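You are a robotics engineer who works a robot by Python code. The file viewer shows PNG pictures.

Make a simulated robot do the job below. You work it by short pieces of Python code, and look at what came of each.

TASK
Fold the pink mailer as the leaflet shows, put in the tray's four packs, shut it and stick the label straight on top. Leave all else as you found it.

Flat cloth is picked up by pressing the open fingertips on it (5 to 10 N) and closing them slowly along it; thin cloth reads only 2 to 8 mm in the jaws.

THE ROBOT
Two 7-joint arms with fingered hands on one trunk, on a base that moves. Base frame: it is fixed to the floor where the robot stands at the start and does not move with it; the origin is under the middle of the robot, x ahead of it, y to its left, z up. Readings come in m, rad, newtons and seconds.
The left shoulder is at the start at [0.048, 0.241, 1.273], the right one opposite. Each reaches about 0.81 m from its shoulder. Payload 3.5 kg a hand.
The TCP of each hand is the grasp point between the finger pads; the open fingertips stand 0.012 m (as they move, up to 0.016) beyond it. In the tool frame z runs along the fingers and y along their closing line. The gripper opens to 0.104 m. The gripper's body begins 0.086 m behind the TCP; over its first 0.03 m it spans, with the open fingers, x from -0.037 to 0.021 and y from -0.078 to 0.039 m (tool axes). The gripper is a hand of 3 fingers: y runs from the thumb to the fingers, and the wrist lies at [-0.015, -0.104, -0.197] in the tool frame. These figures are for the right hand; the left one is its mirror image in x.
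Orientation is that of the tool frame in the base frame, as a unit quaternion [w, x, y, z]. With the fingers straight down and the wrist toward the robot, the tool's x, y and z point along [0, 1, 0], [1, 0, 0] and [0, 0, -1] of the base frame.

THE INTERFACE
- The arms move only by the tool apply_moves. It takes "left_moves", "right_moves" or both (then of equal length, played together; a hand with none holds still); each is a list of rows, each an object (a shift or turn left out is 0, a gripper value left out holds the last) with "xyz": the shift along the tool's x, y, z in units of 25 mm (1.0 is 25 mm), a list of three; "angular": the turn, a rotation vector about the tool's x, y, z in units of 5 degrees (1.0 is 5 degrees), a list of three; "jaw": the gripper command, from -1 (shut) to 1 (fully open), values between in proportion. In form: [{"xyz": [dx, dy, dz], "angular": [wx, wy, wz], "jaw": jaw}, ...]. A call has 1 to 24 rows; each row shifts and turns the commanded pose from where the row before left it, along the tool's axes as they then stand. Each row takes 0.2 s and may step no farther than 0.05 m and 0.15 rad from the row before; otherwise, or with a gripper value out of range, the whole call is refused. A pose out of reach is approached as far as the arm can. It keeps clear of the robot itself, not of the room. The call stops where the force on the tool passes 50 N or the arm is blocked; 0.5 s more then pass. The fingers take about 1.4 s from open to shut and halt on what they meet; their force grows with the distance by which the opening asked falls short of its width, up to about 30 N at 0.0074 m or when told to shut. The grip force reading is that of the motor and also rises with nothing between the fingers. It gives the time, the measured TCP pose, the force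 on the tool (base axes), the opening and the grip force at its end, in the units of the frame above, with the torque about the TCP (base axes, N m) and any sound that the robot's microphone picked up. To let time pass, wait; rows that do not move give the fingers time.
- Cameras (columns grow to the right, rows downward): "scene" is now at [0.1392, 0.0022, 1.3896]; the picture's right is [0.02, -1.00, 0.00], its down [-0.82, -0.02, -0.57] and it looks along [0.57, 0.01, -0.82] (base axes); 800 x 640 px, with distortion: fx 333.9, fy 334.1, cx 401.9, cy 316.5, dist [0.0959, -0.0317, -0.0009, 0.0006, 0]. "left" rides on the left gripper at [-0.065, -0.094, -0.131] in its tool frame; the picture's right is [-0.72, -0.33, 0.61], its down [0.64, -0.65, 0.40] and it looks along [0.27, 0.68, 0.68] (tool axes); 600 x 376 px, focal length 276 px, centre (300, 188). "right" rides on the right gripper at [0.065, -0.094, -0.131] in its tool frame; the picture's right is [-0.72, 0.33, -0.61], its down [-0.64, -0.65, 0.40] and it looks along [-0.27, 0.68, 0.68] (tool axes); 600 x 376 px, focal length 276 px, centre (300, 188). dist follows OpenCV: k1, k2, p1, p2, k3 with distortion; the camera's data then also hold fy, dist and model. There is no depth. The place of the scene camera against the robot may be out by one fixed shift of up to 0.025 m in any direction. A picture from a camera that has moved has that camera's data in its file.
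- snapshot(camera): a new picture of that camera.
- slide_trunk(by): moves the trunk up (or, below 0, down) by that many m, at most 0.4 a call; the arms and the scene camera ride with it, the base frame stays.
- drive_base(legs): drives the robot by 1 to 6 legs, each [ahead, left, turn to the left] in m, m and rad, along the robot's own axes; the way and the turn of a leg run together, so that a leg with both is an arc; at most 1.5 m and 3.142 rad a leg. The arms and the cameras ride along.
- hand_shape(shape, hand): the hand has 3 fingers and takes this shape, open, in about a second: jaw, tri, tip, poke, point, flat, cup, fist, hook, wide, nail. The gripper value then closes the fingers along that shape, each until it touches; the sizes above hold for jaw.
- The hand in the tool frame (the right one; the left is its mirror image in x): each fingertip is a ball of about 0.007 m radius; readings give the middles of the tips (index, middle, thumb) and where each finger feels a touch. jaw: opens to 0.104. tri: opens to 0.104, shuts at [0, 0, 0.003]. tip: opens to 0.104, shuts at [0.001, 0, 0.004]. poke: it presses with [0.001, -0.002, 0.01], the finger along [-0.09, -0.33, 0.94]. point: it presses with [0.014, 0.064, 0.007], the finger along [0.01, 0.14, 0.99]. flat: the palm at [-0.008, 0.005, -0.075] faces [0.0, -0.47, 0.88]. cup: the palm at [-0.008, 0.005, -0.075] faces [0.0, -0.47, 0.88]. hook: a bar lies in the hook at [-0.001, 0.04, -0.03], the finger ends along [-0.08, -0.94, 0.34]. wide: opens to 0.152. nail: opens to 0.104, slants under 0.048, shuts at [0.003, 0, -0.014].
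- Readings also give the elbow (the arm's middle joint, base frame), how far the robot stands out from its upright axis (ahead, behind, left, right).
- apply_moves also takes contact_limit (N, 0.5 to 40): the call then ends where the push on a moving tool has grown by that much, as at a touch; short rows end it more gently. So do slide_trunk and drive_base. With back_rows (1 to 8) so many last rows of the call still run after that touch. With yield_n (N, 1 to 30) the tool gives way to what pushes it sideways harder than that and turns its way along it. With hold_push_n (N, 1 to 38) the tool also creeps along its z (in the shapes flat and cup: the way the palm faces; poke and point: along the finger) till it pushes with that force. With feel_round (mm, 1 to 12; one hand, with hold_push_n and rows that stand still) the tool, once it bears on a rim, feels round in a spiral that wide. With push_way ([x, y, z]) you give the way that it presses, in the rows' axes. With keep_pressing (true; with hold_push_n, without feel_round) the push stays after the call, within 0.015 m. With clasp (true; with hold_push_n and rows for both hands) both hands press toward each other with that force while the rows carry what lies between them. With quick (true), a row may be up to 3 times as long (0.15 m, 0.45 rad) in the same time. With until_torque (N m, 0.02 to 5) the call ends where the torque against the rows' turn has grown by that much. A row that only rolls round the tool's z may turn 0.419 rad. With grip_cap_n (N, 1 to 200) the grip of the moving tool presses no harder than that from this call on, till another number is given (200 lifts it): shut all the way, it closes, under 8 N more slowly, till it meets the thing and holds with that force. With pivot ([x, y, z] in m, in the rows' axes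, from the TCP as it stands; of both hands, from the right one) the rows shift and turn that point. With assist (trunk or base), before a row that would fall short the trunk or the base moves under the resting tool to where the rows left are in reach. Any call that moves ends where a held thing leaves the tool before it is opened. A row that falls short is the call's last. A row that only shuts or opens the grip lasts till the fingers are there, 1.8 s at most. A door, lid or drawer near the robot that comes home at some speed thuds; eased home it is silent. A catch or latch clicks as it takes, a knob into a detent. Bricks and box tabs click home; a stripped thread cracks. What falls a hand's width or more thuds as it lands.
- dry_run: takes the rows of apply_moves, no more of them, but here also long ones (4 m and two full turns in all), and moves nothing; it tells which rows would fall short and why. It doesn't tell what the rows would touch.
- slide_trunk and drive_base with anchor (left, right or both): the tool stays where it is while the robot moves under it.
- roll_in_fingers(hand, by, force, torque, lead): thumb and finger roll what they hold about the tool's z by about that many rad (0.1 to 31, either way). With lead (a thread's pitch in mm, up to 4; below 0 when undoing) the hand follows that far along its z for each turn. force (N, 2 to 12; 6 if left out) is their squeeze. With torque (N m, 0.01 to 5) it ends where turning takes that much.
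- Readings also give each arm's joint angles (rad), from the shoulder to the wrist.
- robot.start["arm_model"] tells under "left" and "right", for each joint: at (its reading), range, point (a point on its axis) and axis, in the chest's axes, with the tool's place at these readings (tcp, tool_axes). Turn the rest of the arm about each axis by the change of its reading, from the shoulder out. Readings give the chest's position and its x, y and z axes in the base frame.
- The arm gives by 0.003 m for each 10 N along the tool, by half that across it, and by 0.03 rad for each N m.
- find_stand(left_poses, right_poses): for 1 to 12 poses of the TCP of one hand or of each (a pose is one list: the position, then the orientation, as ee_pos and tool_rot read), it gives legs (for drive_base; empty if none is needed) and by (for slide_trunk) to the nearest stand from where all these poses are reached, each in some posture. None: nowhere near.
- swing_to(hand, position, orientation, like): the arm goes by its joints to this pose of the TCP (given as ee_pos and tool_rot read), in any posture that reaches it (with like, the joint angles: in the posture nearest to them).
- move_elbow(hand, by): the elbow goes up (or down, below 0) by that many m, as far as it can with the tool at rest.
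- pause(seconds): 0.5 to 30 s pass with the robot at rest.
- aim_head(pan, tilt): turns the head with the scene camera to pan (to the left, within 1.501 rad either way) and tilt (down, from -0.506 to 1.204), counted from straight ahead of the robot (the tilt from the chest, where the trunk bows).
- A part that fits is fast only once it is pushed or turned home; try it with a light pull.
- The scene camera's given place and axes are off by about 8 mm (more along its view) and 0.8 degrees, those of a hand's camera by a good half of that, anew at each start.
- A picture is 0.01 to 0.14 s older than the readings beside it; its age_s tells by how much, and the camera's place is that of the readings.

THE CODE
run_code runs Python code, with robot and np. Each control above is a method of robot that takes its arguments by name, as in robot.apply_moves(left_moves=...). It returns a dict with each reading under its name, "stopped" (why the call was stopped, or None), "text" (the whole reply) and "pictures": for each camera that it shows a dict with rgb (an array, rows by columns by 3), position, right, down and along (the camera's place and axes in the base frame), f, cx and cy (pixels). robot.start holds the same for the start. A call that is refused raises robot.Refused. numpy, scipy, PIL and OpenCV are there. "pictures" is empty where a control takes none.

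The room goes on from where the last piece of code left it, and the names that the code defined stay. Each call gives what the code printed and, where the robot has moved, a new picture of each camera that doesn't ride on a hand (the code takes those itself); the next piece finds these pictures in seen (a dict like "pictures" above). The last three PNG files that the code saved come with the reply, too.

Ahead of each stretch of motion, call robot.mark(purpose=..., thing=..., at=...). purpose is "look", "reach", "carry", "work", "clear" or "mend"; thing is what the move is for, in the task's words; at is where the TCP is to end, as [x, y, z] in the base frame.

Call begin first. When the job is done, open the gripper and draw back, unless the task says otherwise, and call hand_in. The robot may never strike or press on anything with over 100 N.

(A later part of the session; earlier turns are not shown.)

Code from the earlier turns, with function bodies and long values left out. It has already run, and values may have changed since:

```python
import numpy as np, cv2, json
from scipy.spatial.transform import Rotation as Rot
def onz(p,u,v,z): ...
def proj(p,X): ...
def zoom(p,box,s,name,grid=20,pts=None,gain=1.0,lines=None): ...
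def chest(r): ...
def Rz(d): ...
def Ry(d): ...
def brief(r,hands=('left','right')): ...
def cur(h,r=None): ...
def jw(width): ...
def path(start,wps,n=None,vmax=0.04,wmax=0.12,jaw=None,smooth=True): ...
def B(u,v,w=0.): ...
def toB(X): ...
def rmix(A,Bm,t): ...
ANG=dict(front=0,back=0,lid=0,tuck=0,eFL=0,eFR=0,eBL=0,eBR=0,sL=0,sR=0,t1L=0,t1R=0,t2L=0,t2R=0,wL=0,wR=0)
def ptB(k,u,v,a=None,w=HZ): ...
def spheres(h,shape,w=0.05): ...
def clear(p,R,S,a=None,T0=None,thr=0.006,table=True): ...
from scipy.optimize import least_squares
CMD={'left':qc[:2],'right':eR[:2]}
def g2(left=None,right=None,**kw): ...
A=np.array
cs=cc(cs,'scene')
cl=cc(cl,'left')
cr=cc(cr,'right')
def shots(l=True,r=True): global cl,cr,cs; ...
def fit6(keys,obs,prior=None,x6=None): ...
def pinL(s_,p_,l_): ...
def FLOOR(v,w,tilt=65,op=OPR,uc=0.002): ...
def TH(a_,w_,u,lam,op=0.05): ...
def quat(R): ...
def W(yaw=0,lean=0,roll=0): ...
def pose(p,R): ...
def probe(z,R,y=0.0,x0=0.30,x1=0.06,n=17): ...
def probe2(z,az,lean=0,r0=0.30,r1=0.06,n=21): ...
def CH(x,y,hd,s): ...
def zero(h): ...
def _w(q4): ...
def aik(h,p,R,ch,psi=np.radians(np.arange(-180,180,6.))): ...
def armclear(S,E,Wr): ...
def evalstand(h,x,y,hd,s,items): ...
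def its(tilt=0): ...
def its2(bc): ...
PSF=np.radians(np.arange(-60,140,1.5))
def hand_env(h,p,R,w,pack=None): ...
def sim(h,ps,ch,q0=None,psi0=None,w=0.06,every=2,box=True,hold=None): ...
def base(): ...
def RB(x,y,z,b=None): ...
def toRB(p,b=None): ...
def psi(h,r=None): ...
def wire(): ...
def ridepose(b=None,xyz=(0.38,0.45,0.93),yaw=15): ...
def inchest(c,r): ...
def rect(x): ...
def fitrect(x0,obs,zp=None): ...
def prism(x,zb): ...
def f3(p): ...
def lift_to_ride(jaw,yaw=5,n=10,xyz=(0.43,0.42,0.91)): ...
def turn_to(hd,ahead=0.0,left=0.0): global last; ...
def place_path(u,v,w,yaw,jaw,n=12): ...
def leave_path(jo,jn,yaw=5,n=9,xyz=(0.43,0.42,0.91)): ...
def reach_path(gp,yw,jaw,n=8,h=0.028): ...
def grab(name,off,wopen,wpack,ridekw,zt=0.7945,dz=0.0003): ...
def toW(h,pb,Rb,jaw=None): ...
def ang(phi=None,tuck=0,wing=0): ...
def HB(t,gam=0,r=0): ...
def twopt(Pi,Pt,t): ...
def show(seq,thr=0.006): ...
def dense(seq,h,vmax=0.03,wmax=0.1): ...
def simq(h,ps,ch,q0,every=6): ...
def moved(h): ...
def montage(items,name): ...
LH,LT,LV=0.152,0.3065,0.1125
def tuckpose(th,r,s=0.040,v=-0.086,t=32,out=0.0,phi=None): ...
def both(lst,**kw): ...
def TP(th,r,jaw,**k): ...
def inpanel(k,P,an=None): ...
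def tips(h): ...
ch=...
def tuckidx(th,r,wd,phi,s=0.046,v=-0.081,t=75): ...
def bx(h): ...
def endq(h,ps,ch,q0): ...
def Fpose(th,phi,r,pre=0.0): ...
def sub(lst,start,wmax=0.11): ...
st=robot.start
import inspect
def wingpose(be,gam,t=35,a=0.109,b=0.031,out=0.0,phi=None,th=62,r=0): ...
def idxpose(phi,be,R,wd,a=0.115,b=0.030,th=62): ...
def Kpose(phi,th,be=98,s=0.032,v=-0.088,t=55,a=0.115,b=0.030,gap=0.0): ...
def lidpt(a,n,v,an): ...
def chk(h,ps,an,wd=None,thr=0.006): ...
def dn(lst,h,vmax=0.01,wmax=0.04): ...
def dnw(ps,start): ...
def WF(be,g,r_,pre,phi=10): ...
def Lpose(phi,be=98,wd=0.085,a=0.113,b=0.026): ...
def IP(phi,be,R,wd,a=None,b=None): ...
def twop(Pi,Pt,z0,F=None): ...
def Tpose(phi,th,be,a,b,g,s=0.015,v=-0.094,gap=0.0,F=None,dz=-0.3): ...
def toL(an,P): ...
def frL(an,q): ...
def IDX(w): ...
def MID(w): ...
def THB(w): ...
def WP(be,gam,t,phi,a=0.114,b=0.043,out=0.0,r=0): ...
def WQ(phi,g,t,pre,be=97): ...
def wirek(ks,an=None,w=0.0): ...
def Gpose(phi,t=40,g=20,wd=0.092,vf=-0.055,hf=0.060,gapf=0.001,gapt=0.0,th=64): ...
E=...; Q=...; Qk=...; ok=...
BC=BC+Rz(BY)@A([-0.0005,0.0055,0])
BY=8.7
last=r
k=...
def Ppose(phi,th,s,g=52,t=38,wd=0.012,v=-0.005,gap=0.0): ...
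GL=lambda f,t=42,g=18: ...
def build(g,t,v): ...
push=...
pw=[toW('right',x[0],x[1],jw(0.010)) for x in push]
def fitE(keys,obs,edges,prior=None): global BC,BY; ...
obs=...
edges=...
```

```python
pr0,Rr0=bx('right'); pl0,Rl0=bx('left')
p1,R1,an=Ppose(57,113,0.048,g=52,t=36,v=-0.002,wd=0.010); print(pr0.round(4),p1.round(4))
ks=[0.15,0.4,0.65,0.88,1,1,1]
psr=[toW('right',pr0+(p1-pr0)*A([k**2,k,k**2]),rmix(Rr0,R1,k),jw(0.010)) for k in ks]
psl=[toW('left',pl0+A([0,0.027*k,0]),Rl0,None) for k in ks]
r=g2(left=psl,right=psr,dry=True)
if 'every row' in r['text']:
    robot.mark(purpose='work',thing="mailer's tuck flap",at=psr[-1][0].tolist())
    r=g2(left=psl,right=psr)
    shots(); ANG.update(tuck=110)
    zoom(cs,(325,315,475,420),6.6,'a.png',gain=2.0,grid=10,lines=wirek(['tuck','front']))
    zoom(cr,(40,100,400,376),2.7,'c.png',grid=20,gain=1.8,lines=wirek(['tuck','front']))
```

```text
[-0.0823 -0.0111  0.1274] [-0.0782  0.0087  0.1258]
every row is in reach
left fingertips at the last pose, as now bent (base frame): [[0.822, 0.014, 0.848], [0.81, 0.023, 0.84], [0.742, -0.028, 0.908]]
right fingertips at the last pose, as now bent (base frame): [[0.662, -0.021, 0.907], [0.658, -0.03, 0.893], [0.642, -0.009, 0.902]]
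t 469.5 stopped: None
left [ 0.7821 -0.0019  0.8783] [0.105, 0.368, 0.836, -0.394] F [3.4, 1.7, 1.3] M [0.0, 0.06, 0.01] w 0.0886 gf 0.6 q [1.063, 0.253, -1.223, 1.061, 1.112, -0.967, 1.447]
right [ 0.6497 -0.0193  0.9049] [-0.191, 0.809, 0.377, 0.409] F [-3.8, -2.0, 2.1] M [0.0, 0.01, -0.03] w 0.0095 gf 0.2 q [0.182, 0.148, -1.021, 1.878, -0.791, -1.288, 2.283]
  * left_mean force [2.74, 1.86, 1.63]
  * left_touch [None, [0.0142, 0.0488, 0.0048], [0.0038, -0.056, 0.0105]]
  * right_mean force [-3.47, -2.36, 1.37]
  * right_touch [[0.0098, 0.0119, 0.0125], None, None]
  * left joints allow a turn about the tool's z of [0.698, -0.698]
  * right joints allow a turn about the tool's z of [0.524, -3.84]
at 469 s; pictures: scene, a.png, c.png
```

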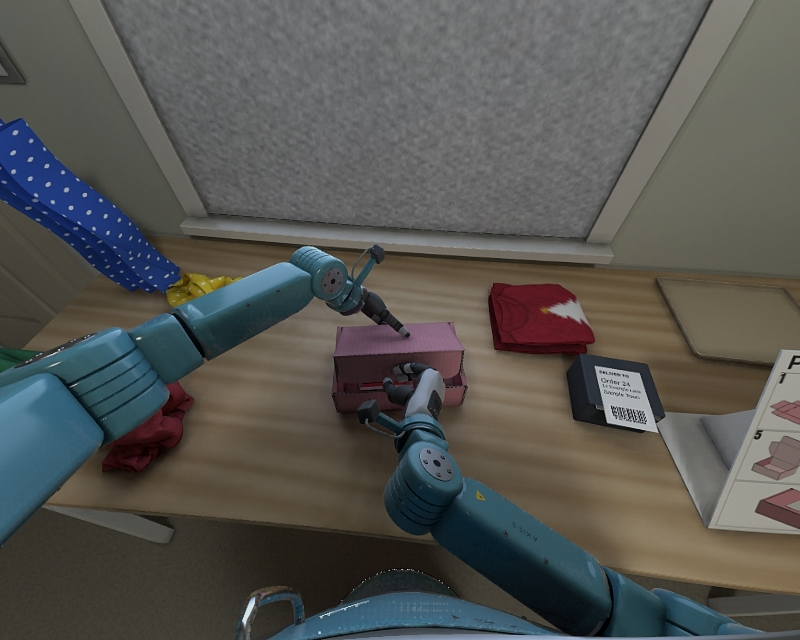

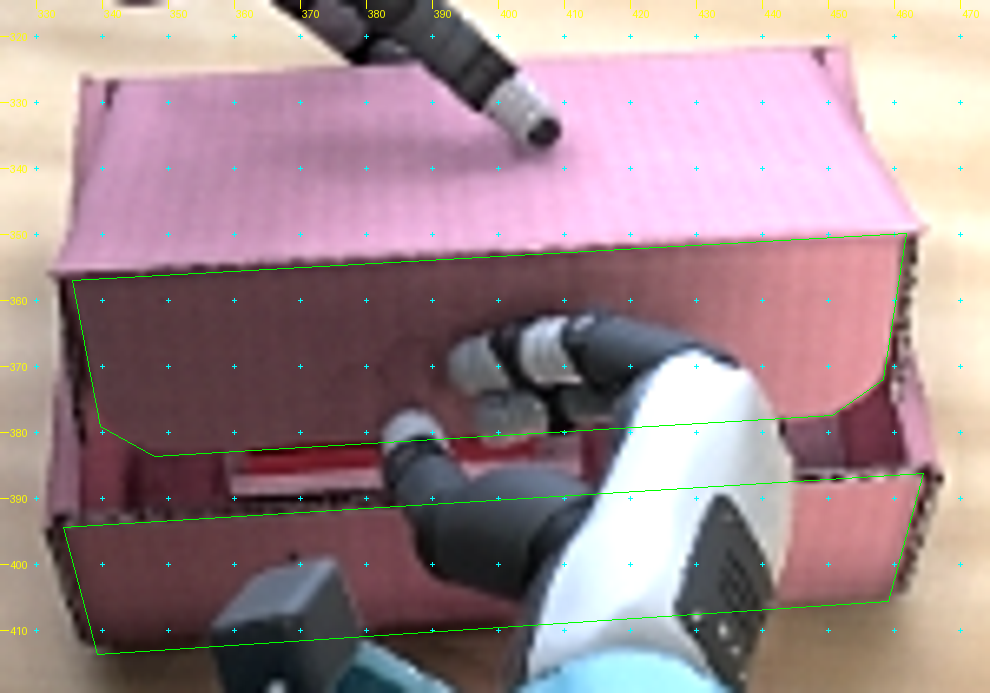

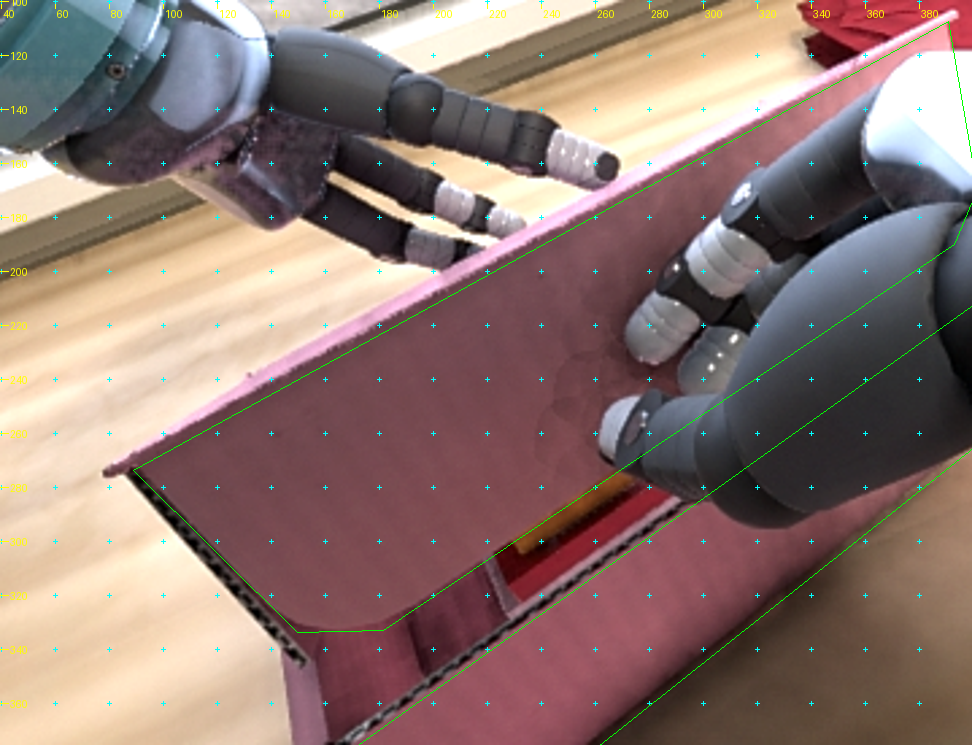

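```python
BC=BC+Rz(BY)@A([0.0012,0.0005,0]); BY=11.8
pr0,Rr0=bx('right'); pl0,Rl0=bx('left')
G0=Gpose(57,42,18,vf=-0.018); P0=Ppose(57,113,0.048,g=52,t=36,v=-0.002,wd=0.010)
print(G0[0].round(4),pl0.round(4),P0[0].round(4),pr0.round(4))
def GLrel(f,t,g=18):
    G=Gpose(f,t,g,vf=-0.018); return pl0+G[0]-G0[0],G[1]@G0[1].T@Rl0
psl=[];psr=[]
for f,th,s_,t,g in[(59,113,0.047,43,52.5),(62,113,0.045,45,53),(65,113,0.042,47,54),(68,111,0.039,49,55),(71,108,0.035,51,56),(71,108,0.035,51,56),(71,108,0.035,51,56)]:
    p,R,an=Ppose(f,th,s_,g=g,t=34,v=-0.002,wd=0.010); x=toW('right',pr0+p-P0[0],R,jw(0.010)); y=toW('left',*GLrel(f,t)); psr.append(x); psl.append(y)
    an=ang(f,th-3,90)
    print(f,ptB('tuck',0.373,0,an,0.0)[[0,2]].round(4),clear(x[0],x[1],spheres('right','jaw',0.010),an,thr=0.009),'|',clear(y[0],y[1],spheres('left','jaw',0.092),an,thr=0.005))
r=g2(left=psl,right=psr,dry=True)
if 'every row' in r['text']:
    robot.mark(purpose='work',thing="mailer's lid",at=psl[-1][0].tolist())
    r=g2(left=psl,right=psr,contact_limit=7)
    shots(); ANG.update(tuck=104,lid=70)
    zoom(cs,(325,315,475,420),6.6,'a.png',gain=2.0,grid=10,lines=wirek(['tuck','front']))
    zoom(cr,(40,100,400,376),2.7,'c.png',grid=20,gain=1.8)
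```

```text
[0.0553 0.0022 0.0979] [0.0516 0.0024 0.0972] [-0.0782  0.0087  0.1258] [-0.0795  0.0076  0.1258]
59 [-0.0698  0.09  ] tuck:i0_[-1] | back:m0_[-1] lid:t0_[-3]
62 [-0.0704  0.0822] tuck:i0_[-1] | back:m0_[-1] lid:t0_[-3]
65 [-0.0705  0.0745] tuck:i0_[-1] | back:m0_[-1] lid:t0_[-3]
68 [-0.0726  0.067 ] tuck:i0_[-1] | back:m0_[-1] lid:t0_[-2]
71 [-0.0754  0.0594] tuck:i0_[-0] | back:m0_[-1] lid:t0_[-2]
71 [-0.0754  0.0594] tuck:i0_[-0] | back:m0_[-1] lid:t0_[-2]
71 [-0.0754  0.0594] tuck:i0_[-0] | back:m0_[-1] lid:t0_[-2]
every row is in reach
left fingertips at the last pose, as now bent (base frame): [[0.818, 0.01, 0.849], [0.81, 0.022, 0.84], [0.735, -0.031, 0.891]]
right fingertips at the last pose, as now bent (base frame): [[0.653, -0.025, 0.883], [0.646, -0.031, 0.869], [0.632, -0.01, 0.879]]
t 471.1 stopped: None
left [ 0.7763 -0.0053  0.8739] [0.11, 0.429, 0.841, -0.312] F [3.5, 1.1, 3.0] M [-0.08, 0.16, 0.02] w 0.0894 gf 0.6 q [1.07, 0.269, -1.306, 1.189, 0.902, -0.969, 1.543]
right [ 0.6388 -0.0202  0.8799] [-0.184, 0.814, 0.345, 0.43] F [-3.1, -1.1, 0.4] M [0.0, -0.05, -0.03] w 0.0091 gf 0.0 q [0.136, 0.124, -1.049, 1.78, -0.918, -1.274, 2.443]
  * left_mean force [3.19, 1.52, 3.25]
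  * left_touch [None, [0.014, 0.0484, 0.0049], [0.003, -0.0565, 0.0106]]
  * right_mean force [-3.72, 0.06, 0.25]
  * right_touch [[0.0103, 0.0144, 0.0128], None, None]
  * left joints allow a turn about the tool's z of [0.698, -0.873]
  * right joints allow a turn about the tool's z of [0.349, -6.283]
at 471 s; pictures: scene, a.png, c.png
```

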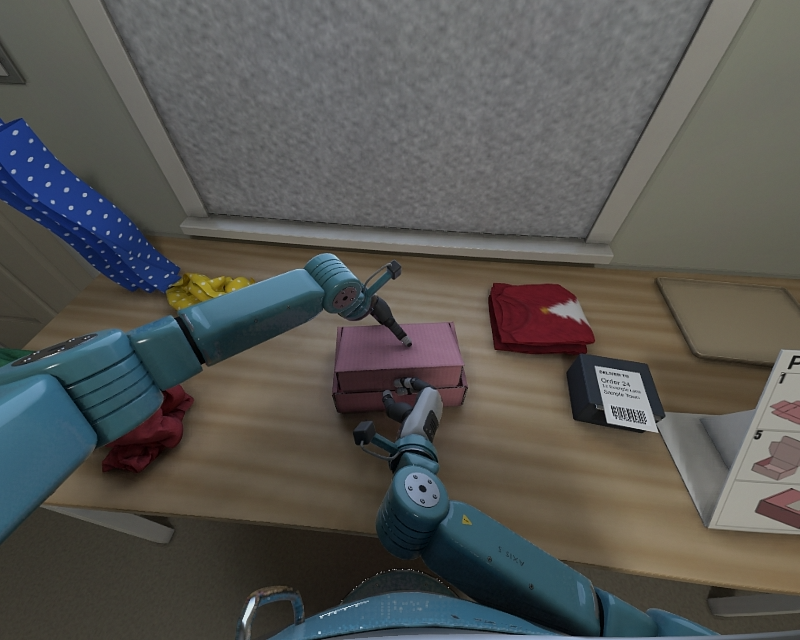

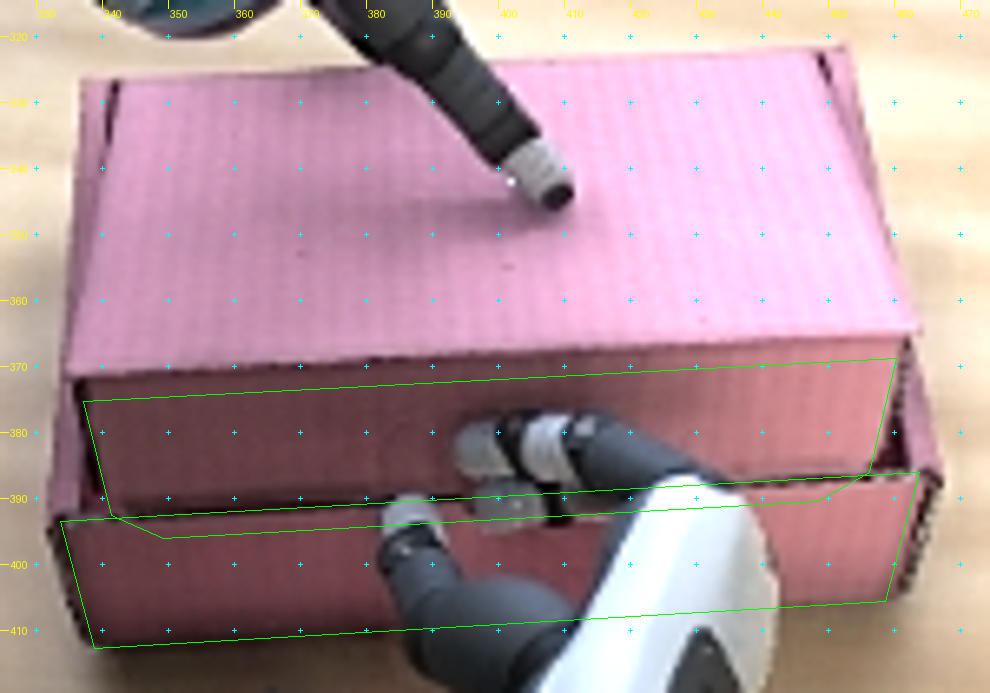

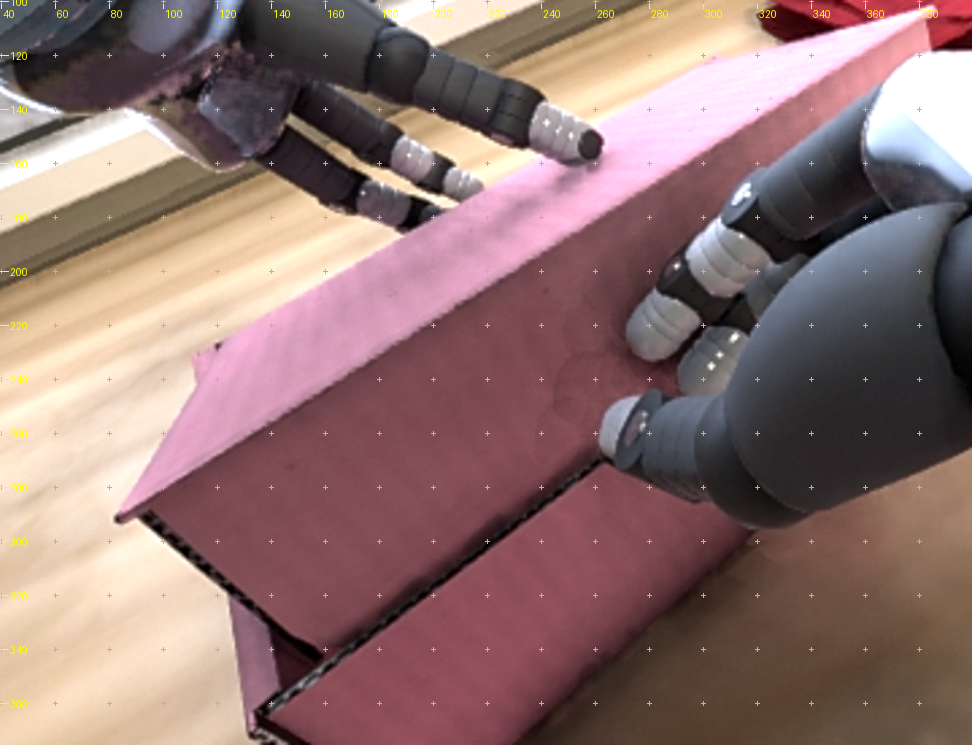

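```python
zoom(cs,(555,345,675,445),8,'a.png',gain=1.2,grid=10)
def branches(h,p,R,ch):
    Q,E,Wr,S,d=aik(h,p,R,ch,PSF); s='d%.3f Wr%s '%(d,Wr.round(2))
    if Q is None or not len(Q): return s+'none'
    for nm,ok in(('neg',(Q[:,5]<0)&(np.abs(Q[:,4])<2.8)),('pos',(Q[:,5]>0)&(np.abs(Q[:,4])<2.8))):
        ok=ok&(np.degrees(Q[:,7])>5)&(np.degrees(Q[:,7])<100)
        if ok.any():
            Qk=Q[ok]; k=np.abs(np.degrees(Qk[:,7])-30).argmin(); s+='\n      %s psi %.0f..%.0f %s el%s arm%.0f'%(nm,np.degrees(Qk[:,7]).min(),np.degrees(Qk[:,7]).max(),Qk[k,:7].round(2),E[ok][k].round(2),armclear(S,E[ok][k:k+1],Wr)[0]*1000)
    return s
for psi_ in(0,12,22):
  for lean in(58,):
    R=W(psi_,lean,0); pk=A([0.656,-0.422,0.853]); print('pick',psi_,branches('right',pk,R,chest(last)),hand_env('right',pk,R,0.02)[0])
    R=W(psi_+15,lean,0); pk=B(-0.05,-0.015,0.095); print('place',branches('right',pk,R,chest(last)))
```

```text
pick 0 d0.435 Wr[ 0.43 -0.44  0.87] 
      neg psi 6..99 [-0.42  0.01  0.42  1.66  2.77 -0.53 -2.59] el[ 0.2  -0.36  0.99] arm117
      pos psi 6..99 [-0.45  0.08  0.35  1.66 -0.17  0.51  0.4 ] el[ 0.19 -0.38  1.  ] arm117 {'leaf': np.float64(0.07189321602623386), 'disp': np.float64(-0.007)}
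place d0.467 Wr[ 0.47 -0.11  0.89] 
      neg psi 6..99 [ 0.25  0.23 -1.14  1.48 -1.56 -1.02  1.88] el[ 0.38 -0.36  0.98] arm228
      pos psi 6..99 [ 0.25  0.23 -1.14  1.48  1.58  1.02 -1.26] el[ 0.38 -0.36  0.98] arm228
pick 12 d0.451 Wr[ 0.44 -0.48  0.87] 
      neg psi 6..99 [-0.38  0.08  0.51  1.57  2.46 -0.73 -2.24] el[ 0.21 -0.38  0.99] arm90
      pos psi 6..99 [-0.38  0.08  0.51  1.57 -0.68  0.73  0.9 ] el[ 0.21 -0.38  0.99] arm90 {'leaf': np.float64(0.052380021605459515), 'disp': np.float64(-0.007)}
place d0.456 Wr[ 0.49 -0.15  0.89] 
      neg psi 6..99 [ 0.17  0.3  -0.98  1.54 -1.74 -0.7   2.03] el[ 0.37 -0.38  0.98] arm226
      pos psi 6..99 [ 0.17  0.3  -0.98  1.54  1.4   0.7  -1.11] el[ 0.37 -0.38  0.98] arm226
pick 22 d0.469 Wr[ 0.46 -0.52  0.87] 
      neg psi 6..87 [-0.31  0.13  0.58  1.47  2.29 -0.94 -2.07] el[ 0.23 -0.4   0.99] arm71
      pos psi 6..99 [-0.31  0.13  0.58  1.47 -0.85  0.94  1.07] el[ 0.23 -0.4   0.99] arm71 {'leaf': np.float64(0.031492422512587145), 'disp': np.float64(-0.007)}
place d0.455 Wr[ 0.52 -0.18  0.89] 
      neg psi 12..99 [ 0.12  0.32 -0.83  1.55 -2.08 -0.44  2.36] el[ 0.36 -0.4   0.98] arm223
      pos psi 6..99 [ 0.12  0.32 -0.83  1.55  1.06  0.44 -0.78] el[ 0.36 -0.4   0.98] arm223
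at 471 s; pictures: a.png
```

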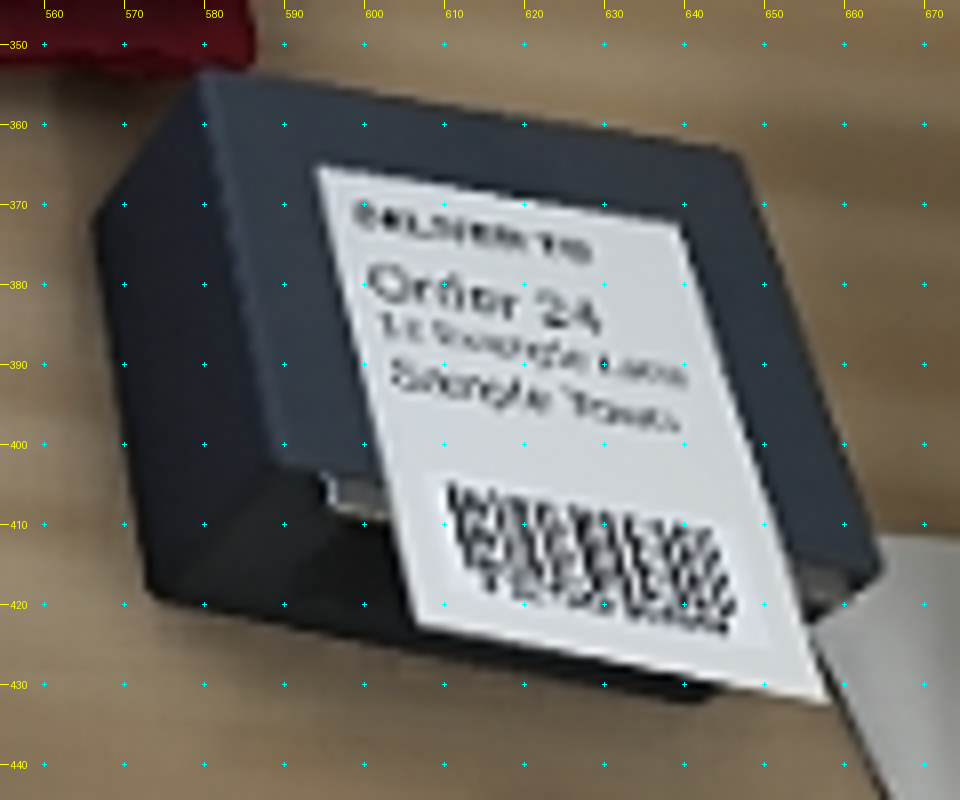

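```python
pr1,Rr1=bx('right')
psl=[];psr=[]
for f,t,off,back in[(74,53,0,0.0),(77,55,0.0,0.004),(81,57,0.001,0.009),(85,59,0.002,0.014),(89,60,0.003,0.019),(92,61,0.003,0.023),(94.5,61,0.003,0.026)]:
    p,R=GLrel(f,t); y=toW('left',p+A([off,0,0]),R); psl.append(y)
    psr.append(toW('right',pr1+A([-0.6,-0.7,0.4])*back,Rr1,jw(0.010)))
    print(f,p.round(3),clear(y[0],y[1],spheres('left','jaw',0.092),ang(f-3.5,92,90),thr=0.005))
r=g2(left=psl,right=psr,dry=True)
if 'every row' in r['text']:
    robot.mark(purpose='work',thing="mailer's lid",at=psl[-1][0].tolist())
    r=g2(left=psl,right=psr,contact_limit=8)
    shots(); ANG.update(tuck=90,lid=89)
    for T in tips('left'): print(toB(T).round(4),inpanel('lid',T).round(4))
    zoom(cs,(325,315,475,420),6.6,'a.png',gain=1.6,grid=10)
    zoom(cr,(40,100,400,376),2.7,'c.png',grid=20,gain=1.5)
```

```text
74 [0.044 0.004 0.088] back:m0_[-1] lid:t0_[-7]
77 [0.043 0.005 0.086] back:m0_[-1] lid:t0_[-7]
81 [0.041 0.005 0.083] back:m0_[0] lid:t0_[-7]
85 [0.04  0.005 0.08 ] back:m0_[1] lid:t0_[-6]
89 [0.039 0.005 0.077] back:m3_[1] lid:t0_[-6]
92 [0.038 0.006 0.075] back:m3_[1] lid:t0_[-6]
94.5 [0.037 0.006 0.073] back:m3_[0] lid:t0_[-6]
every row is in reach
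left fingertips at the last pose, as now bent (base frame): [[0.82, 0.009, 0.848], [0.813, 0.023, 0.842], [0.727, -0.035, 0.86]]
right fingertips at the last pose, as now bent (base frame): [[0.642, -0.046, 0.893], [0.634, -0.052, 0.879], [0.62, -0.031, 0.889]]
t 472.8 stopped: stopped in row 6 (left hand): the held thing left the tool; the commanded pose is now the measured one
left [ 0.7732 -0.007   0.8634] [0.123, 0.477, 0.843, -0.216] F [0.3, -0.1, -0.1] M [0.0, 0.0, 0.01] w 0.0893 gf 0.2 q [1.07, 0.264, -1.407, 1.279, 0.649, -0.984, 1.674]
right [ 0.6323 -0.0333  0.8869] [-0.184, 0.814, 0.345, 0.43] F [-0.2, 0.6, -0.9] M [-0.01, 0.0, -0.03] w 0.0102 gf 0.0 q [0.108, 0.164, -1.042, 1.847, -0.916, -1.281, 2.428]
  * left joints allow a turn about the tool's z of [0.698, -1.047]
  * right joints allow a turn about the tool's z of [0.524, -6.283]
  * stopped in row 6 (left hand) the held thing left the tool; the commanded pose is now the measured one
[0.0954 0.0035 0.069 ] [0.1339 0.0035 0.0083]
[0.0885 0.0174 0.0622] [0.1408 0.0174 0.0151]
[-0.0073 -0.0173  0.0943] [ 0.2365 -0.0173 -0.0172]
at 473 s; pictures: scene, a.png, c.png
```

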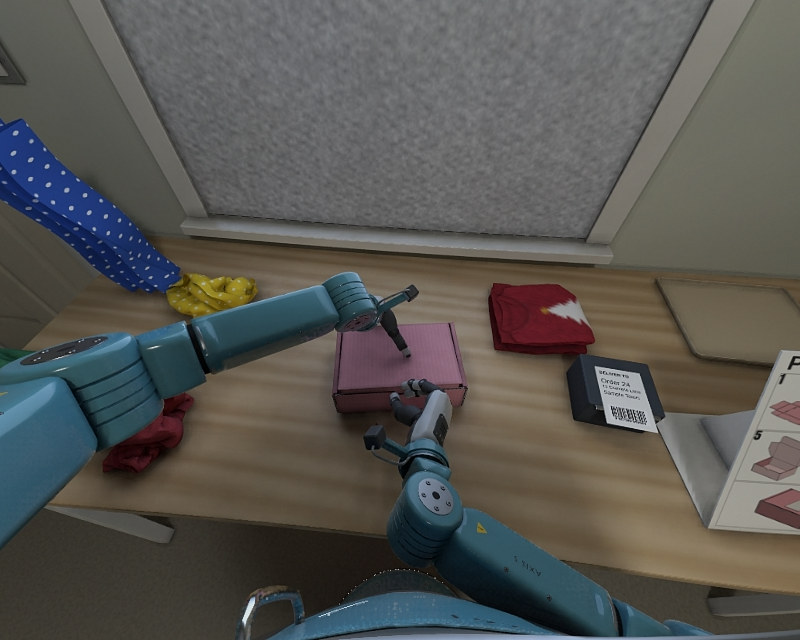

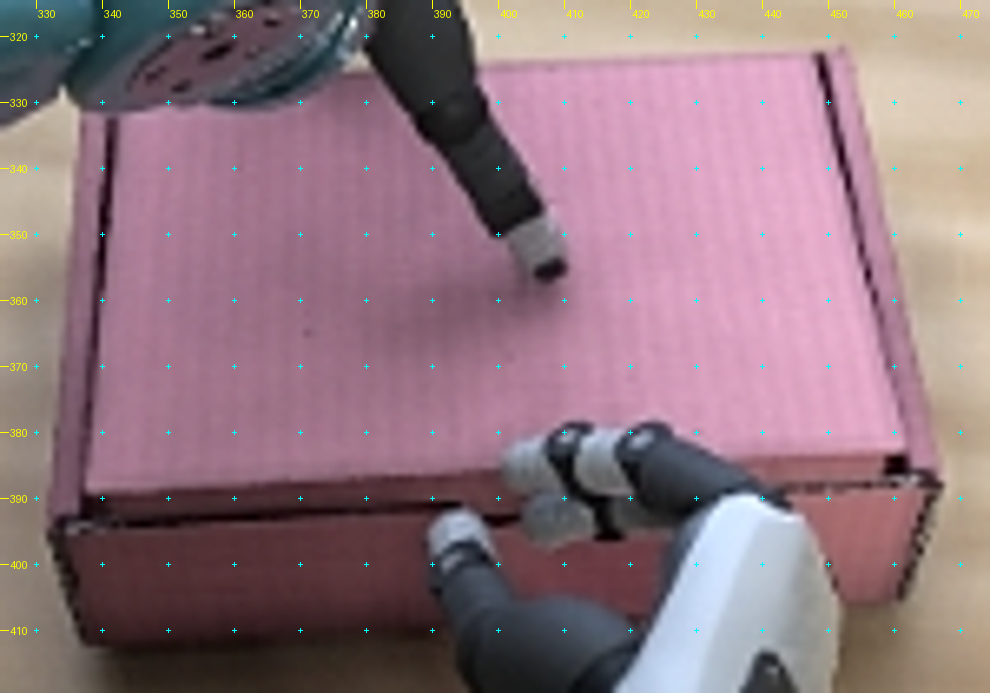

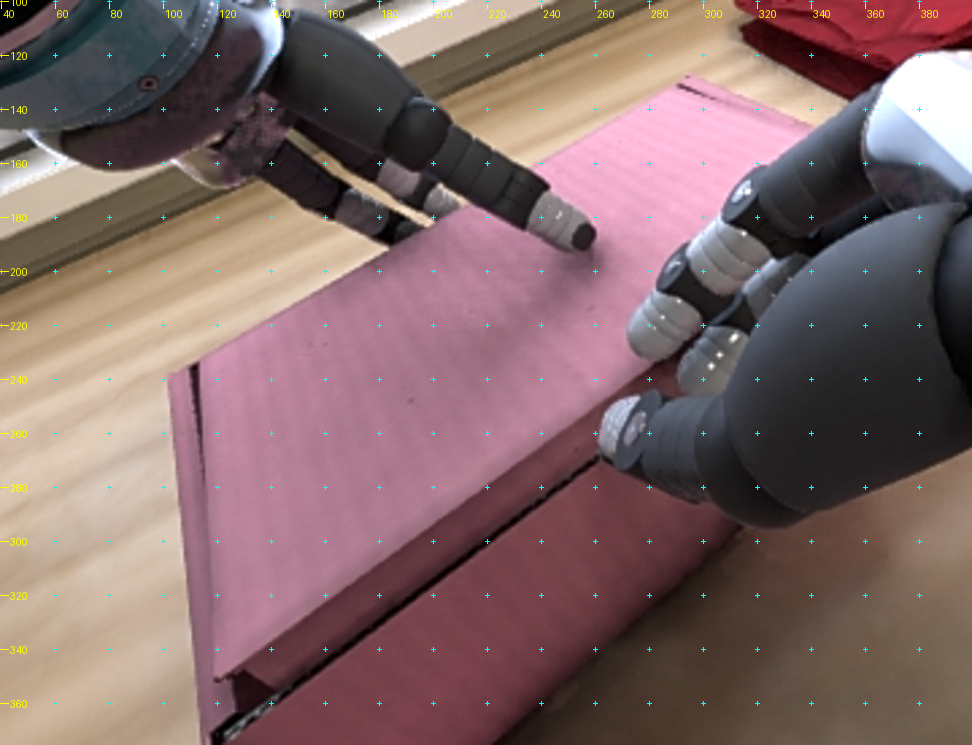

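```python
CMD['left']=list(cur('left'))
pl1,Rl1=bx('left'); print(pl1)
piv=pl1+Rl1@MID(0.09)
psl=[]
for dg in(2.5,5,7,8.5,8.5,8.5):
    Rr_=Ry(-dg); p=piv+Rr_@(pl1-piv)+A([0.002*dg/8.5,0,0]); R=Rr_@Rl1; y=toW('left',p,R); psl.append(y)
    print(dg,(p+R@THB(0.09)).round(4),clear(y[0],y[1],spheres('left','jaw',0.09),ang(90,90,90),thr=0.004))
robot.mark(purpose='work',thing="mailer's lid",at=psl[-1][0].tolist())
r=g2(left=psl,contact_limit=7)
shots()
for T in tips('left'): print(toB(T).round(4))
zoom(cs,(325,315,475,420),6.6,'a.png',gain=1.6,grid=10)
zoom(cr,(40,100,400,376),2.7,'c.png',grid=20,gain=1.5)
```

```text
[0.0435 0.0039 0.0834]
2.5 [-0.0076  0.0197  0.0899] back:m2_[2]
5 [-0.0082  0.0197  0.0858] back:m3_[2] lid:t0_[1]
7 [-0.0084  0.0197  0.0824] back:m3_[2] lid:t0_[-2]
8.5 [-0.0086  0.0197  0.0799] back:m3_[2] lid:t0_[-5]
8.5 [-0.0086  0.0197  0.0799] back:m3_[2] lid:t0_[-5]
8.5 [-0.0086  0.0197  0.0799] back:m3_[2] lid:t0_[-5]
t 474.3 stopped: None
left [ 0.7729 -0.0065  0.8606] [0.179, 0.494, 0.833, -0.171] F [-0.5, -0.3, 3.2] M [-0.1, 0.25, 0.03] w 0.0891 gf 0.2 q [1.009, 0.3, -1.419, 1.37, 0.401, -0.941, 1.81]
  * left_mean force [-0.26, 0.4, 4.33]
  * left_touch [None, None, [0.0055, -0.0608, 0.007]]
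  * right_mean force [0.21, -0.28, -0.51]
  * left joints allow a turn about the tool's z of [1.745, -1.396]
[0.0968 0.0038 0.074 ]
[0.091  0.0177 0.0662]
[-0.0096 -0.0187  0.0852]
at 474 s; pictures: scene, a.png, c.png
```

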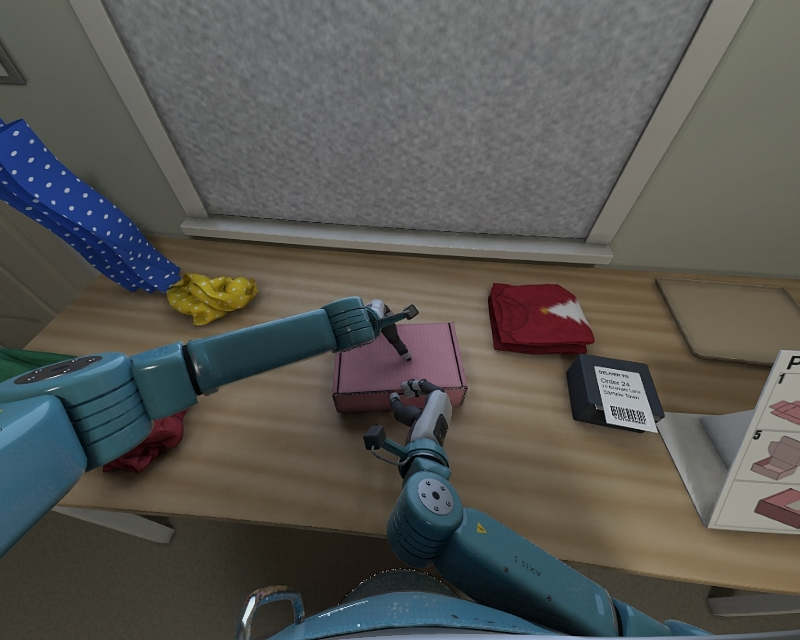

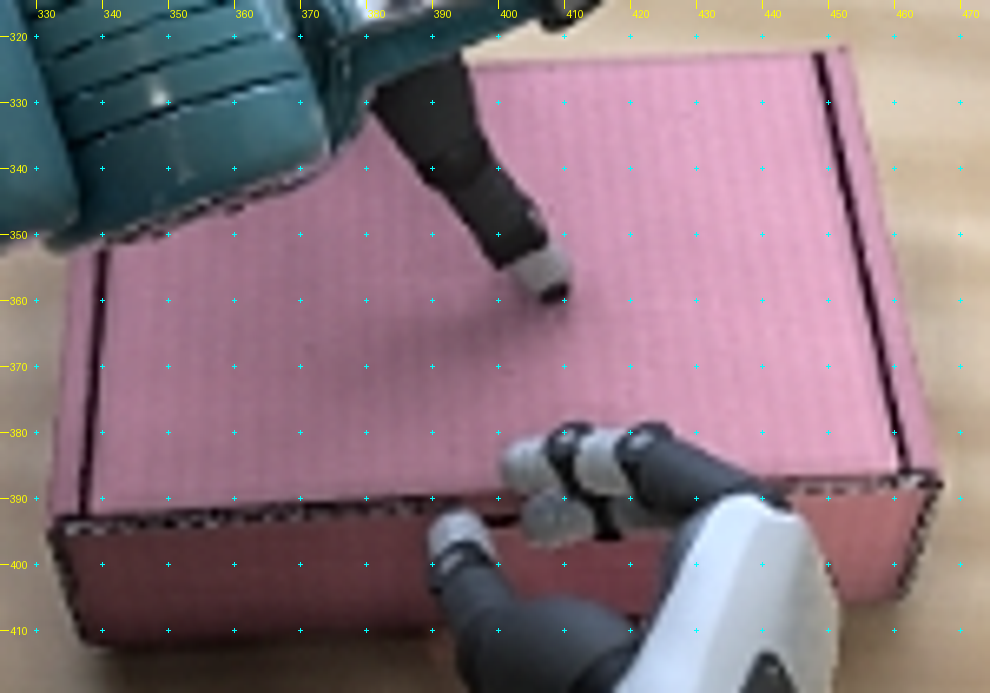

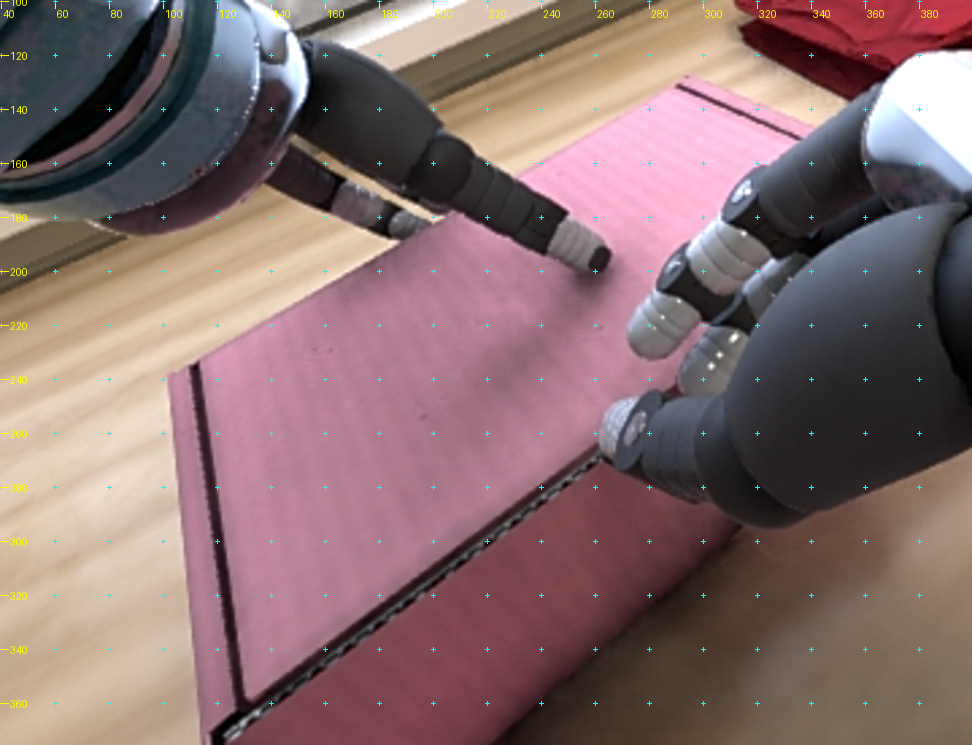

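```python
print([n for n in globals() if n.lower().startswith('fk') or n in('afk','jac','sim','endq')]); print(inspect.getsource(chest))
AM=st['arm_model']['right']
def fk(h,q,ch):
    m=st['arm_model'][h]; T=np.eye(4)
    for i in range(7):
        Rm=Rot.from_rotvec(A(m['axis'][i])*(q[i]-m['at'][i])).as_matrix(); pt=A(m['point'][i]); M=np.eye(4); M[:3,:3]=Rm; M[:3,3]=pt-Rm@pt; T=T@M
    p=T[:3,:3]@A(m['tcp'])+T[:3,3]; R=T[:3,:3]@A(m['tool_axes']).T
    return ch[0]+ch[1]@p, ch[1]@R
p,R=fk('right',last['right_joint angles'],chest(last)); print(p.round(4),cur('right')[0].round(4),np.degrees(Rot.from_matrix(R.T@cur('right')[1]).as_rotvec()).round(2))
LP=[(594,365.3),(639.5,372.8),(658,432.3),(606.7,422.3)]
for z in(0.848,0.853,0.858):
    P=np.array([onz(cs,u,v,z) for u,v in LP]); print(z,P[:,:2].round(4).tolist(),[round(float(np.linalg.norm(P[i]-P[(i+1)%4])),4) for i in range(4)],'yaw',np.degrees(np.arctan2(*((P[0]+P[1]-P[2]-P[3])[[1,0]]))).round(2))
```

```text
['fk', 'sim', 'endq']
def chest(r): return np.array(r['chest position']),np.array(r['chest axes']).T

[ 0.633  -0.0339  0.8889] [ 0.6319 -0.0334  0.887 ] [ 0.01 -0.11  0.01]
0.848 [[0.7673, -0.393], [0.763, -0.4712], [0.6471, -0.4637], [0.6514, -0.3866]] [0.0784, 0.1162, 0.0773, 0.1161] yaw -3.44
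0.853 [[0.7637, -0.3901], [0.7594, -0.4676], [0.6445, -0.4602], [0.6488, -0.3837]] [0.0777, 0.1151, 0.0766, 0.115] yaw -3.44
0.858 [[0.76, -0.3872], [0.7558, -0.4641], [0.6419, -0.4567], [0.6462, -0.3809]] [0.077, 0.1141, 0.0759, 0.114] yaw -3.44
at 474 s; pictures: none, as the robot has not moved
```

```python
ANG.update(lid=89,tuck=90,wL=90,wR=90)
LYAW=-3.4; RL=W(LYAW,58,0); LF=A([0.6466,-0.422,0.853]); lx=Rz(LYAW)[:,0]
pPre=LF-lx*0.045+A([0,0,0.008])
ch=chest(last); Q,E,Wr,S,d=aik('right',pPre,RL,ch,PSF); ok=(Q[:,5]>0)&(np.abs(Q[:,4])<2.0); Qk=Q[ok]
for ps_ in(15,25,35): k=np.abs(np.degrees(Qk[:,7])-ps_).argmin(); print(ps_,Qk[k,:7].round(2),E[ok][k].round(2))
k=np.abs(np.degrees(Qk[:,7])-25).argmin(); qT=Qk[k,:7]; q0=A(last['right_joint angles'])
print(q0,psi('right'))
for s_ in np.linspace(0,1,11):
    p,R=fk('right',q0+(qT-q0)*s_,ch); o,Sx=hand_env('right',p,R,0.02)
    print('%.1f'%s_,p.round(3),'z',R[:,2].round(2),'y',R[:,1].round(2),{a:round(float(b),3) for a,b in o.items()},clear(p,R,Sx,ANG,thr=0.03))
```

```text
Traceback (most recent call last):
  File "code324", line 4, in <module>
    ch=chest(last); Q,E,Wr,S,d=aik('right',pPre,RL,ch,PSF); ok=(Q[:,5]>0)&(np.abs(Q[:,4])<2.0); Qk=Q[ok]
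                               ~~~^^^^^^^^^^^^^^^^^^^^^^^^
  File "code205", line 24, in aik
    Q=np.vstack(Q);E=np.vstack(E); lo,hi=A(AM[h]['range']).T; ok=((Q[:,:7]>lo+0.05)&(Q[:,:7]<hi-0.05)).all(1)
                                           ~~^^^
KeyError: 'right'
at 474 s; pictures: none, as the robot has not moved
```

```python
AM=st['arm_model']
ch=chest(last); Q,E,Wr,S,d=aik('right',pPre,RL,ch,PSF); ok=(Q[:,5]>0)&(np.abs(Q[:,4])<2.0); Qk=Q[ok]
for ps_ in(15,25,35): k=np.abs(np.degrees(Qk[:,7])-ps_).argmin(); print(ps_,Qk[k,:7].round(2),E[ok][k].round(2))
k=np.abs(np.degrees(Qk[:,7])-25).argmin(); qT=Qk[k,:7]; q0=A(last['right_joint angles'])
print(q0,psi('right'))
for s_ in np.linspace(0,1,11):
    p,R=fk('right',q0+(qT-q0)*s_,ch); o,Sx=hand_env('right',p,R,0.02)
    print('%.1f'%s_,p.round(3),'z',R[:,2].round(2),'y',R[:,1].round(2),{a:round(float(b),3) for a,b in o.items()},clear(p,R,Sx,ANG,thr=0.03))
```

```text
15 [-0.47 -0.26  0.63  1.76 -0.71  0.68  0.77] [ 0.17 -0.29  1.01]
25 [-0.54 -0.14  0.49  1.76 -0.43  0.6   0.56] [ 0.16 -0.32  1.02]
35 [-0.59 -0.04  0.38  1.76 -0.16  0.57  0.35] [ 0.15 -0.35  1.02]
[ 0.108  0.164 -1.042  1.847 -0.916 -1.281  2.428] (14, 0.397)
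0.0 [ 0.633 -0.034  0.889] z [ 0.57  0.6  -0.56] y [ 0.72 -0.69 -0.  ] {'leaf': 0.394, 'disp': 0.256} front:m0_[19] lid:m0_[19] tuck:m0_[20]
0.1 [ 0.649 -0.034  0.881] z [ 0.51  0.62 -0.59] y [ 0.78 -0.62  0.02] {'leaf': 0.39, 'disp': 0.25} front:m0+[8] lid:m0_[6] tuck:m0+[9]
0.2 [ 0.663 -0.044  0.873] z [ 0.47  0.64 -0.61] y [ 0.83 -0.56  0.05] {'leaf': 0.374, 'disp': 0.237} front:t0_[8] lid:m0_[-1] tuck:t0_[9]
0.3 [ 0.677 -0.063  0.866] z [ 0.45  0.64 -0.62] y [ 0.86 -0.5   0.11] {'leaf': 0.344, 'disp': 0.215} front:t0+[-0] lid:m0_[-6] tuck:t0+[1] wR:m6+[27] t1R:m6_[28] t2R:m6_[28]
0.4 [ 0.687 -0.092  0.859] z [ 0.47  0.62 -0.63] y [ 0.87 -0.45  0.2 ] {'leaf': 0.31, 'disp': 0.186} front:t1_[-6] lid:m1+[-7] tuck:t1+[-4] eFR:m4+[16] wR:m3+[7] sR:m4+[14] t1R:m4_[8] t2R:m3_[8]
0.5 [ 0.693 -0.131  0.852] z [ 0.5   0.59 -0.63] y [ 0.86 -0.41  0.3 ] {'leaf': 0.274, 'disp': 0.15} front:t1_[-6] lid:i0_[-4] tuck:t1_[-7] eFR:m0_[-3] wR:i0+[-2] sR:m0_[-6] t1R:i0_[-3] t2R:i0_[-2]
0.6 [ 0.693 -0.179  0.846] z [ 0.57  0.52 -0.64] y [ 0.82 -0.38  0.42] {'leaf': 0.237, 'disp': 0.11} front:t0_[18] eFR:t0_[17] wR:t0_[27] sR:t0_[13] t1R:t0+[21] t2R:t0+[22]
0.7 [ 0.685 -0.233  0.843] z [ 0.64  0.43 -0.64] y [ 0.77 -0.34  0.55] {'leaf': 0.202, 'disp': 0.071} 
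0.8 [ 0.668 -0.294  0.842] z [ 0.72  0.3  -0.62] y [ 0.69 -0.27  0.67] {'leaf': 0.162, 'disp': 0.039} 
0.9 [ 0.64  -0.357  0.848] z [ 0.79  0.13 -0.59] y [ 0.61 -0.17  0.78] {'leaf': 0.123, 'disp': -0.006} 
1.0 [ 0.602 -0.419  0.862] z [ 0.85 -0.05 -0.53] y [ 0.53 -0.03  0.85] {'leaf': 0.081, 'disp': 0.027}
at 474 s; pictures: none, as the robot has not moved
```

```python
CMD['right']=list(cur('right')); R0=CMD['right'][1]
def variant(y1,l1,r1,y2,l2,r2):
    return [(A([0.622,-0.10,0.912]),rmix(R0,W(y1,l1,r1),0.4),0),(A([0.615,-0.22,0.92]),W(y1,l1,r1),0),(A([0.602,-0.34,0.90]),W(y2,l2,r2),0),(pPre+A([-0.004,0.012,0.008]),rmix(W(y2,l2,r2),RL,0.85),0),(pPre,RL,0)]
for v in[(30,25,15,10,40,5),(20,15,10,5,35,0),(35,35,10,15,48,0),(10,15,20,-3,35,5),(40,45,15,15,52,5),(0,10,10,-8,35,0)]:
    wp=variant(*v); ps=dnw(wp,CMD['right']); print(v,len(ps),endq('right',ps,ch,q0))
```

```text
(30, 25, 15, 10, 40, 5) 61 (array([-0.39,  0.95, -0.76,  1.76, -1.65, -1.33,  2.44]), 115, 0.029, 0.1)
(20, 15, 10, 5, 35, 0) 58 (array([-0.09,  1.06, -1.19,  1.76, -1.49, -1.54,  2.44]), 131, 0.029, 0.09)
(35, 35, 10, 15, 48, 0) 61 (array([-0.34,  0.98, -0.84,  1.76, -1.62, -1.37,  2.43]), 119, 0.029, 0.05)
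(10, 15, 20, -3, 35, 5) 53 (array([-0.05,  1.07, -1.24,  1.76, -1.48, -1.56,  2.44]), 132, 0.029, 0.07)
(40, 45, 15, 15, 52, 5) 64 (array([-0.23,  1.03, -1.  ,  1.76, -1.55, -1.45,  2.43]), 124, 0.029, 0.07)
(0, 10, 10, -8, 35, 0) 51 (array([-0.26,  1.02, -0.96,  1.76, -1.57, -1.43,  2.43]), 123, 0.029, 0.07)
at 474 s; pictures: none, as the robot has not moved
```

```python
wp=[(A([0.618,-0.10,0.910]),rmix(R0,RL,0.22),0),(A([0.605,-0.25,0.905]),rmix(R0,RL,0.62),0),(pPre+A([-0.006,0.03,0.012]),rmix(R0,RL,0.95),0),(pPre,RL,0)]
psr=path(CMD['right'],wp,n=15,jaw=jw(0.026))
q=simq('right',dnw(psr,CMD['right']),ch,q0,8); chk('right',psr,ANG,thr=0.02)
pl1,Rl1=bx('left'); RWt=HB(55,15,0)
wl=[(pl1+A([0.004,0,0.03]),Rl1,0),(A([0.045,-0.05,0.14]),rmix(Rl1,RWt,0.6),0),(A([0.04,-0.085,0.145]),RWt,0)]
psl=path(CMD['left'],[toW('left',*x) for x in wl],n=10,jaw=jw(0.092))
for i in range(3,10): psl[i][2]=jw(max(0.012,0.092-0.014*(i-2)))
simq('left',dnw(psl,CMD['left']),ch,last['left_joint angles'],10); chk('left',psl,ANG,thr=0.006)
pk=[LF+lx*0.008,RL,None]; up=[LF+lx*0.0+A([0,0,0.06]),RL,None]; RP=W(BY,58,0); pc=[B(-0.05,-0.015,0.16),RP,None]; pd=[B(-0.05,-0.015,0.095),RP,None]
simq('right',dnw([pk,up,pc,pd],psr[-1]),ch,q,10)
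r=g2(left=psl,right=psr+[pk,up,[(up[0]+pc[0])/2,rmix(RL,RP,0.5),None],pc,pd],dry=True)
```

```text
0 [-0.1  -0.01  0.11] d0.39 psi14 [ 0.09  0.17 -1.04  1.86 -0.93 -1.29  2.4 ] j0.02 el [ 0.34 -0.35  0.97] arm263 
8 [-0.13 -0.06  0.13] d0.36 psi14 [-0.    0.29 -1.01  2.03 -1.05 -1.33  2.2 ] j0.02 el [ 0.32 -0.39  0.98] arm262 
16 [-0.15 -0.13  0.13] d0.34 psi25 [-0.01  0.53 -1.07  2.12 -1.14 -1.39  2.16] j0.03 el [ 0.32 -0.46  1.  ] arm244 
24 [-0.17 -0.2   0.12] d0.33 psi42 [-0.08  0.74 -1.07  2.14 -1.26 -1.41  2.17] j0.03 el [ 0.32 -0.51  1.04] arm245 
32 [-0.19 -0.26  0.11] d0.35 psi70 [-0.11  0.9  -1.1   2.06 -1.36 -1.44  2.25] j0.02 el [ 0.32 -0.55  1.07] arm234 disp63
40 [-0.2  -0.32  0.1 ] d0.38 psi106 [-0.17  1.   -1.07  1.93 -1.47 -1.47  2.33] j0.02 el [ 0.32 -0.57  1.09] arm210 disp45
47 [-0.21 -0.37  0.08] d0.41 psi126 [-0.19  1.04 -1.05  1.76 -1.54 -1.47  2.43] j0.03 el [ 0.32 -0.58  1.1 ] arm170 disp30
min clearance 0.03
0 [ 0.04 -0.    0.08] d0.49 psi72 [ 1.02  0.3  -1.43  1.38  0.4  -0.96  1.82] j0.02 el [0.47 0.25 1.1 ] arm516 
10 [0.05 0.04 0.13] d0.44 psi72 [ 1.01  0.48 -1.35  1.61  0.4  -0.99  1.8 ] j0.02 el [0.44 0.3  1.11] arm564 
17 [0.04 0.09 0.15] d0.42 psi72 [ 0.92  0.65 -1.26  1.75  0.33 -0.89  1.8 ] j0.02 el [0.4  0.34 1.11] arm618 
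min clearance 0.334
left 0 [ 0.044 -0.004  0.084] back:m2_[5] lid:t0_[3]
0 [-0.2  -0.37  0.08] d0.42 psi123 [-0.18  1.03 -1.04  1.75 -1.53 -1.45  2.44] j0.02 el [ 0.32 -0.57  1.1 ] arm163 disp25
10 [-0.16 -0.38  0.12] d0.39 psi119 [-0.05  1.14 -1.09  1.86 -1.41 -1.42  2.38] j0.04 el [ 0.35 -0.59  1.13] arm147 disp7
20 [-0.14 -0.31  0.14] d0.36 psi97 [ 0.09  1.05 -1.19  2.   -1.38 -1.41  2.15] j0.02 el [ 0.37 -0.57  1.1 ] arm184 disp32
30 [-0.11 -0.21  0.15] d0.36 psi67 [ 0.2   0.83 -1.24  2.   -1.36 -1.36  1.92] j0.03 el [ 0.38 -0.52  1.05] arm194 
40 [-0.08 -0.12  0.15] d0.38 psi49 [ 0.3   0.58 -1.29  1.92 -1.33 -1.31  1.75] j0.03 el [ 0.4  -0.46  1.02] arm183 
50 [-0.05 -0.02  0.16] d0.42 psi39 [ 0.37  0.32 -1.29  1.74 -1.31 -1.23  1.65] j0.02 el [ 0.42 -0.38  1.  ] arm197 
58 [-0.05 -0.01  0.09] d0.47 psi39 [ 0.36  0.23 -1.32  1.44 -1.42 -1.22  1.88] j0.04 el [ 0.41 -0.35  0.99] arm215 
min clearance -0.004
every row is in reach
left fingertips at the last pose, as now bent (base frame): [[0.802, 0.097, 0.926], [0.795, 0.109, 0.916], [0.703, 0.052, 0.924]]
right fingertips at the last pose, as now bent (base frame): [[0.693, -0.029, 0.882], [0.696, -0.046, 0.882], [0.68, -0.038, 0.862]]
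at 474 s; pictures: scene
```

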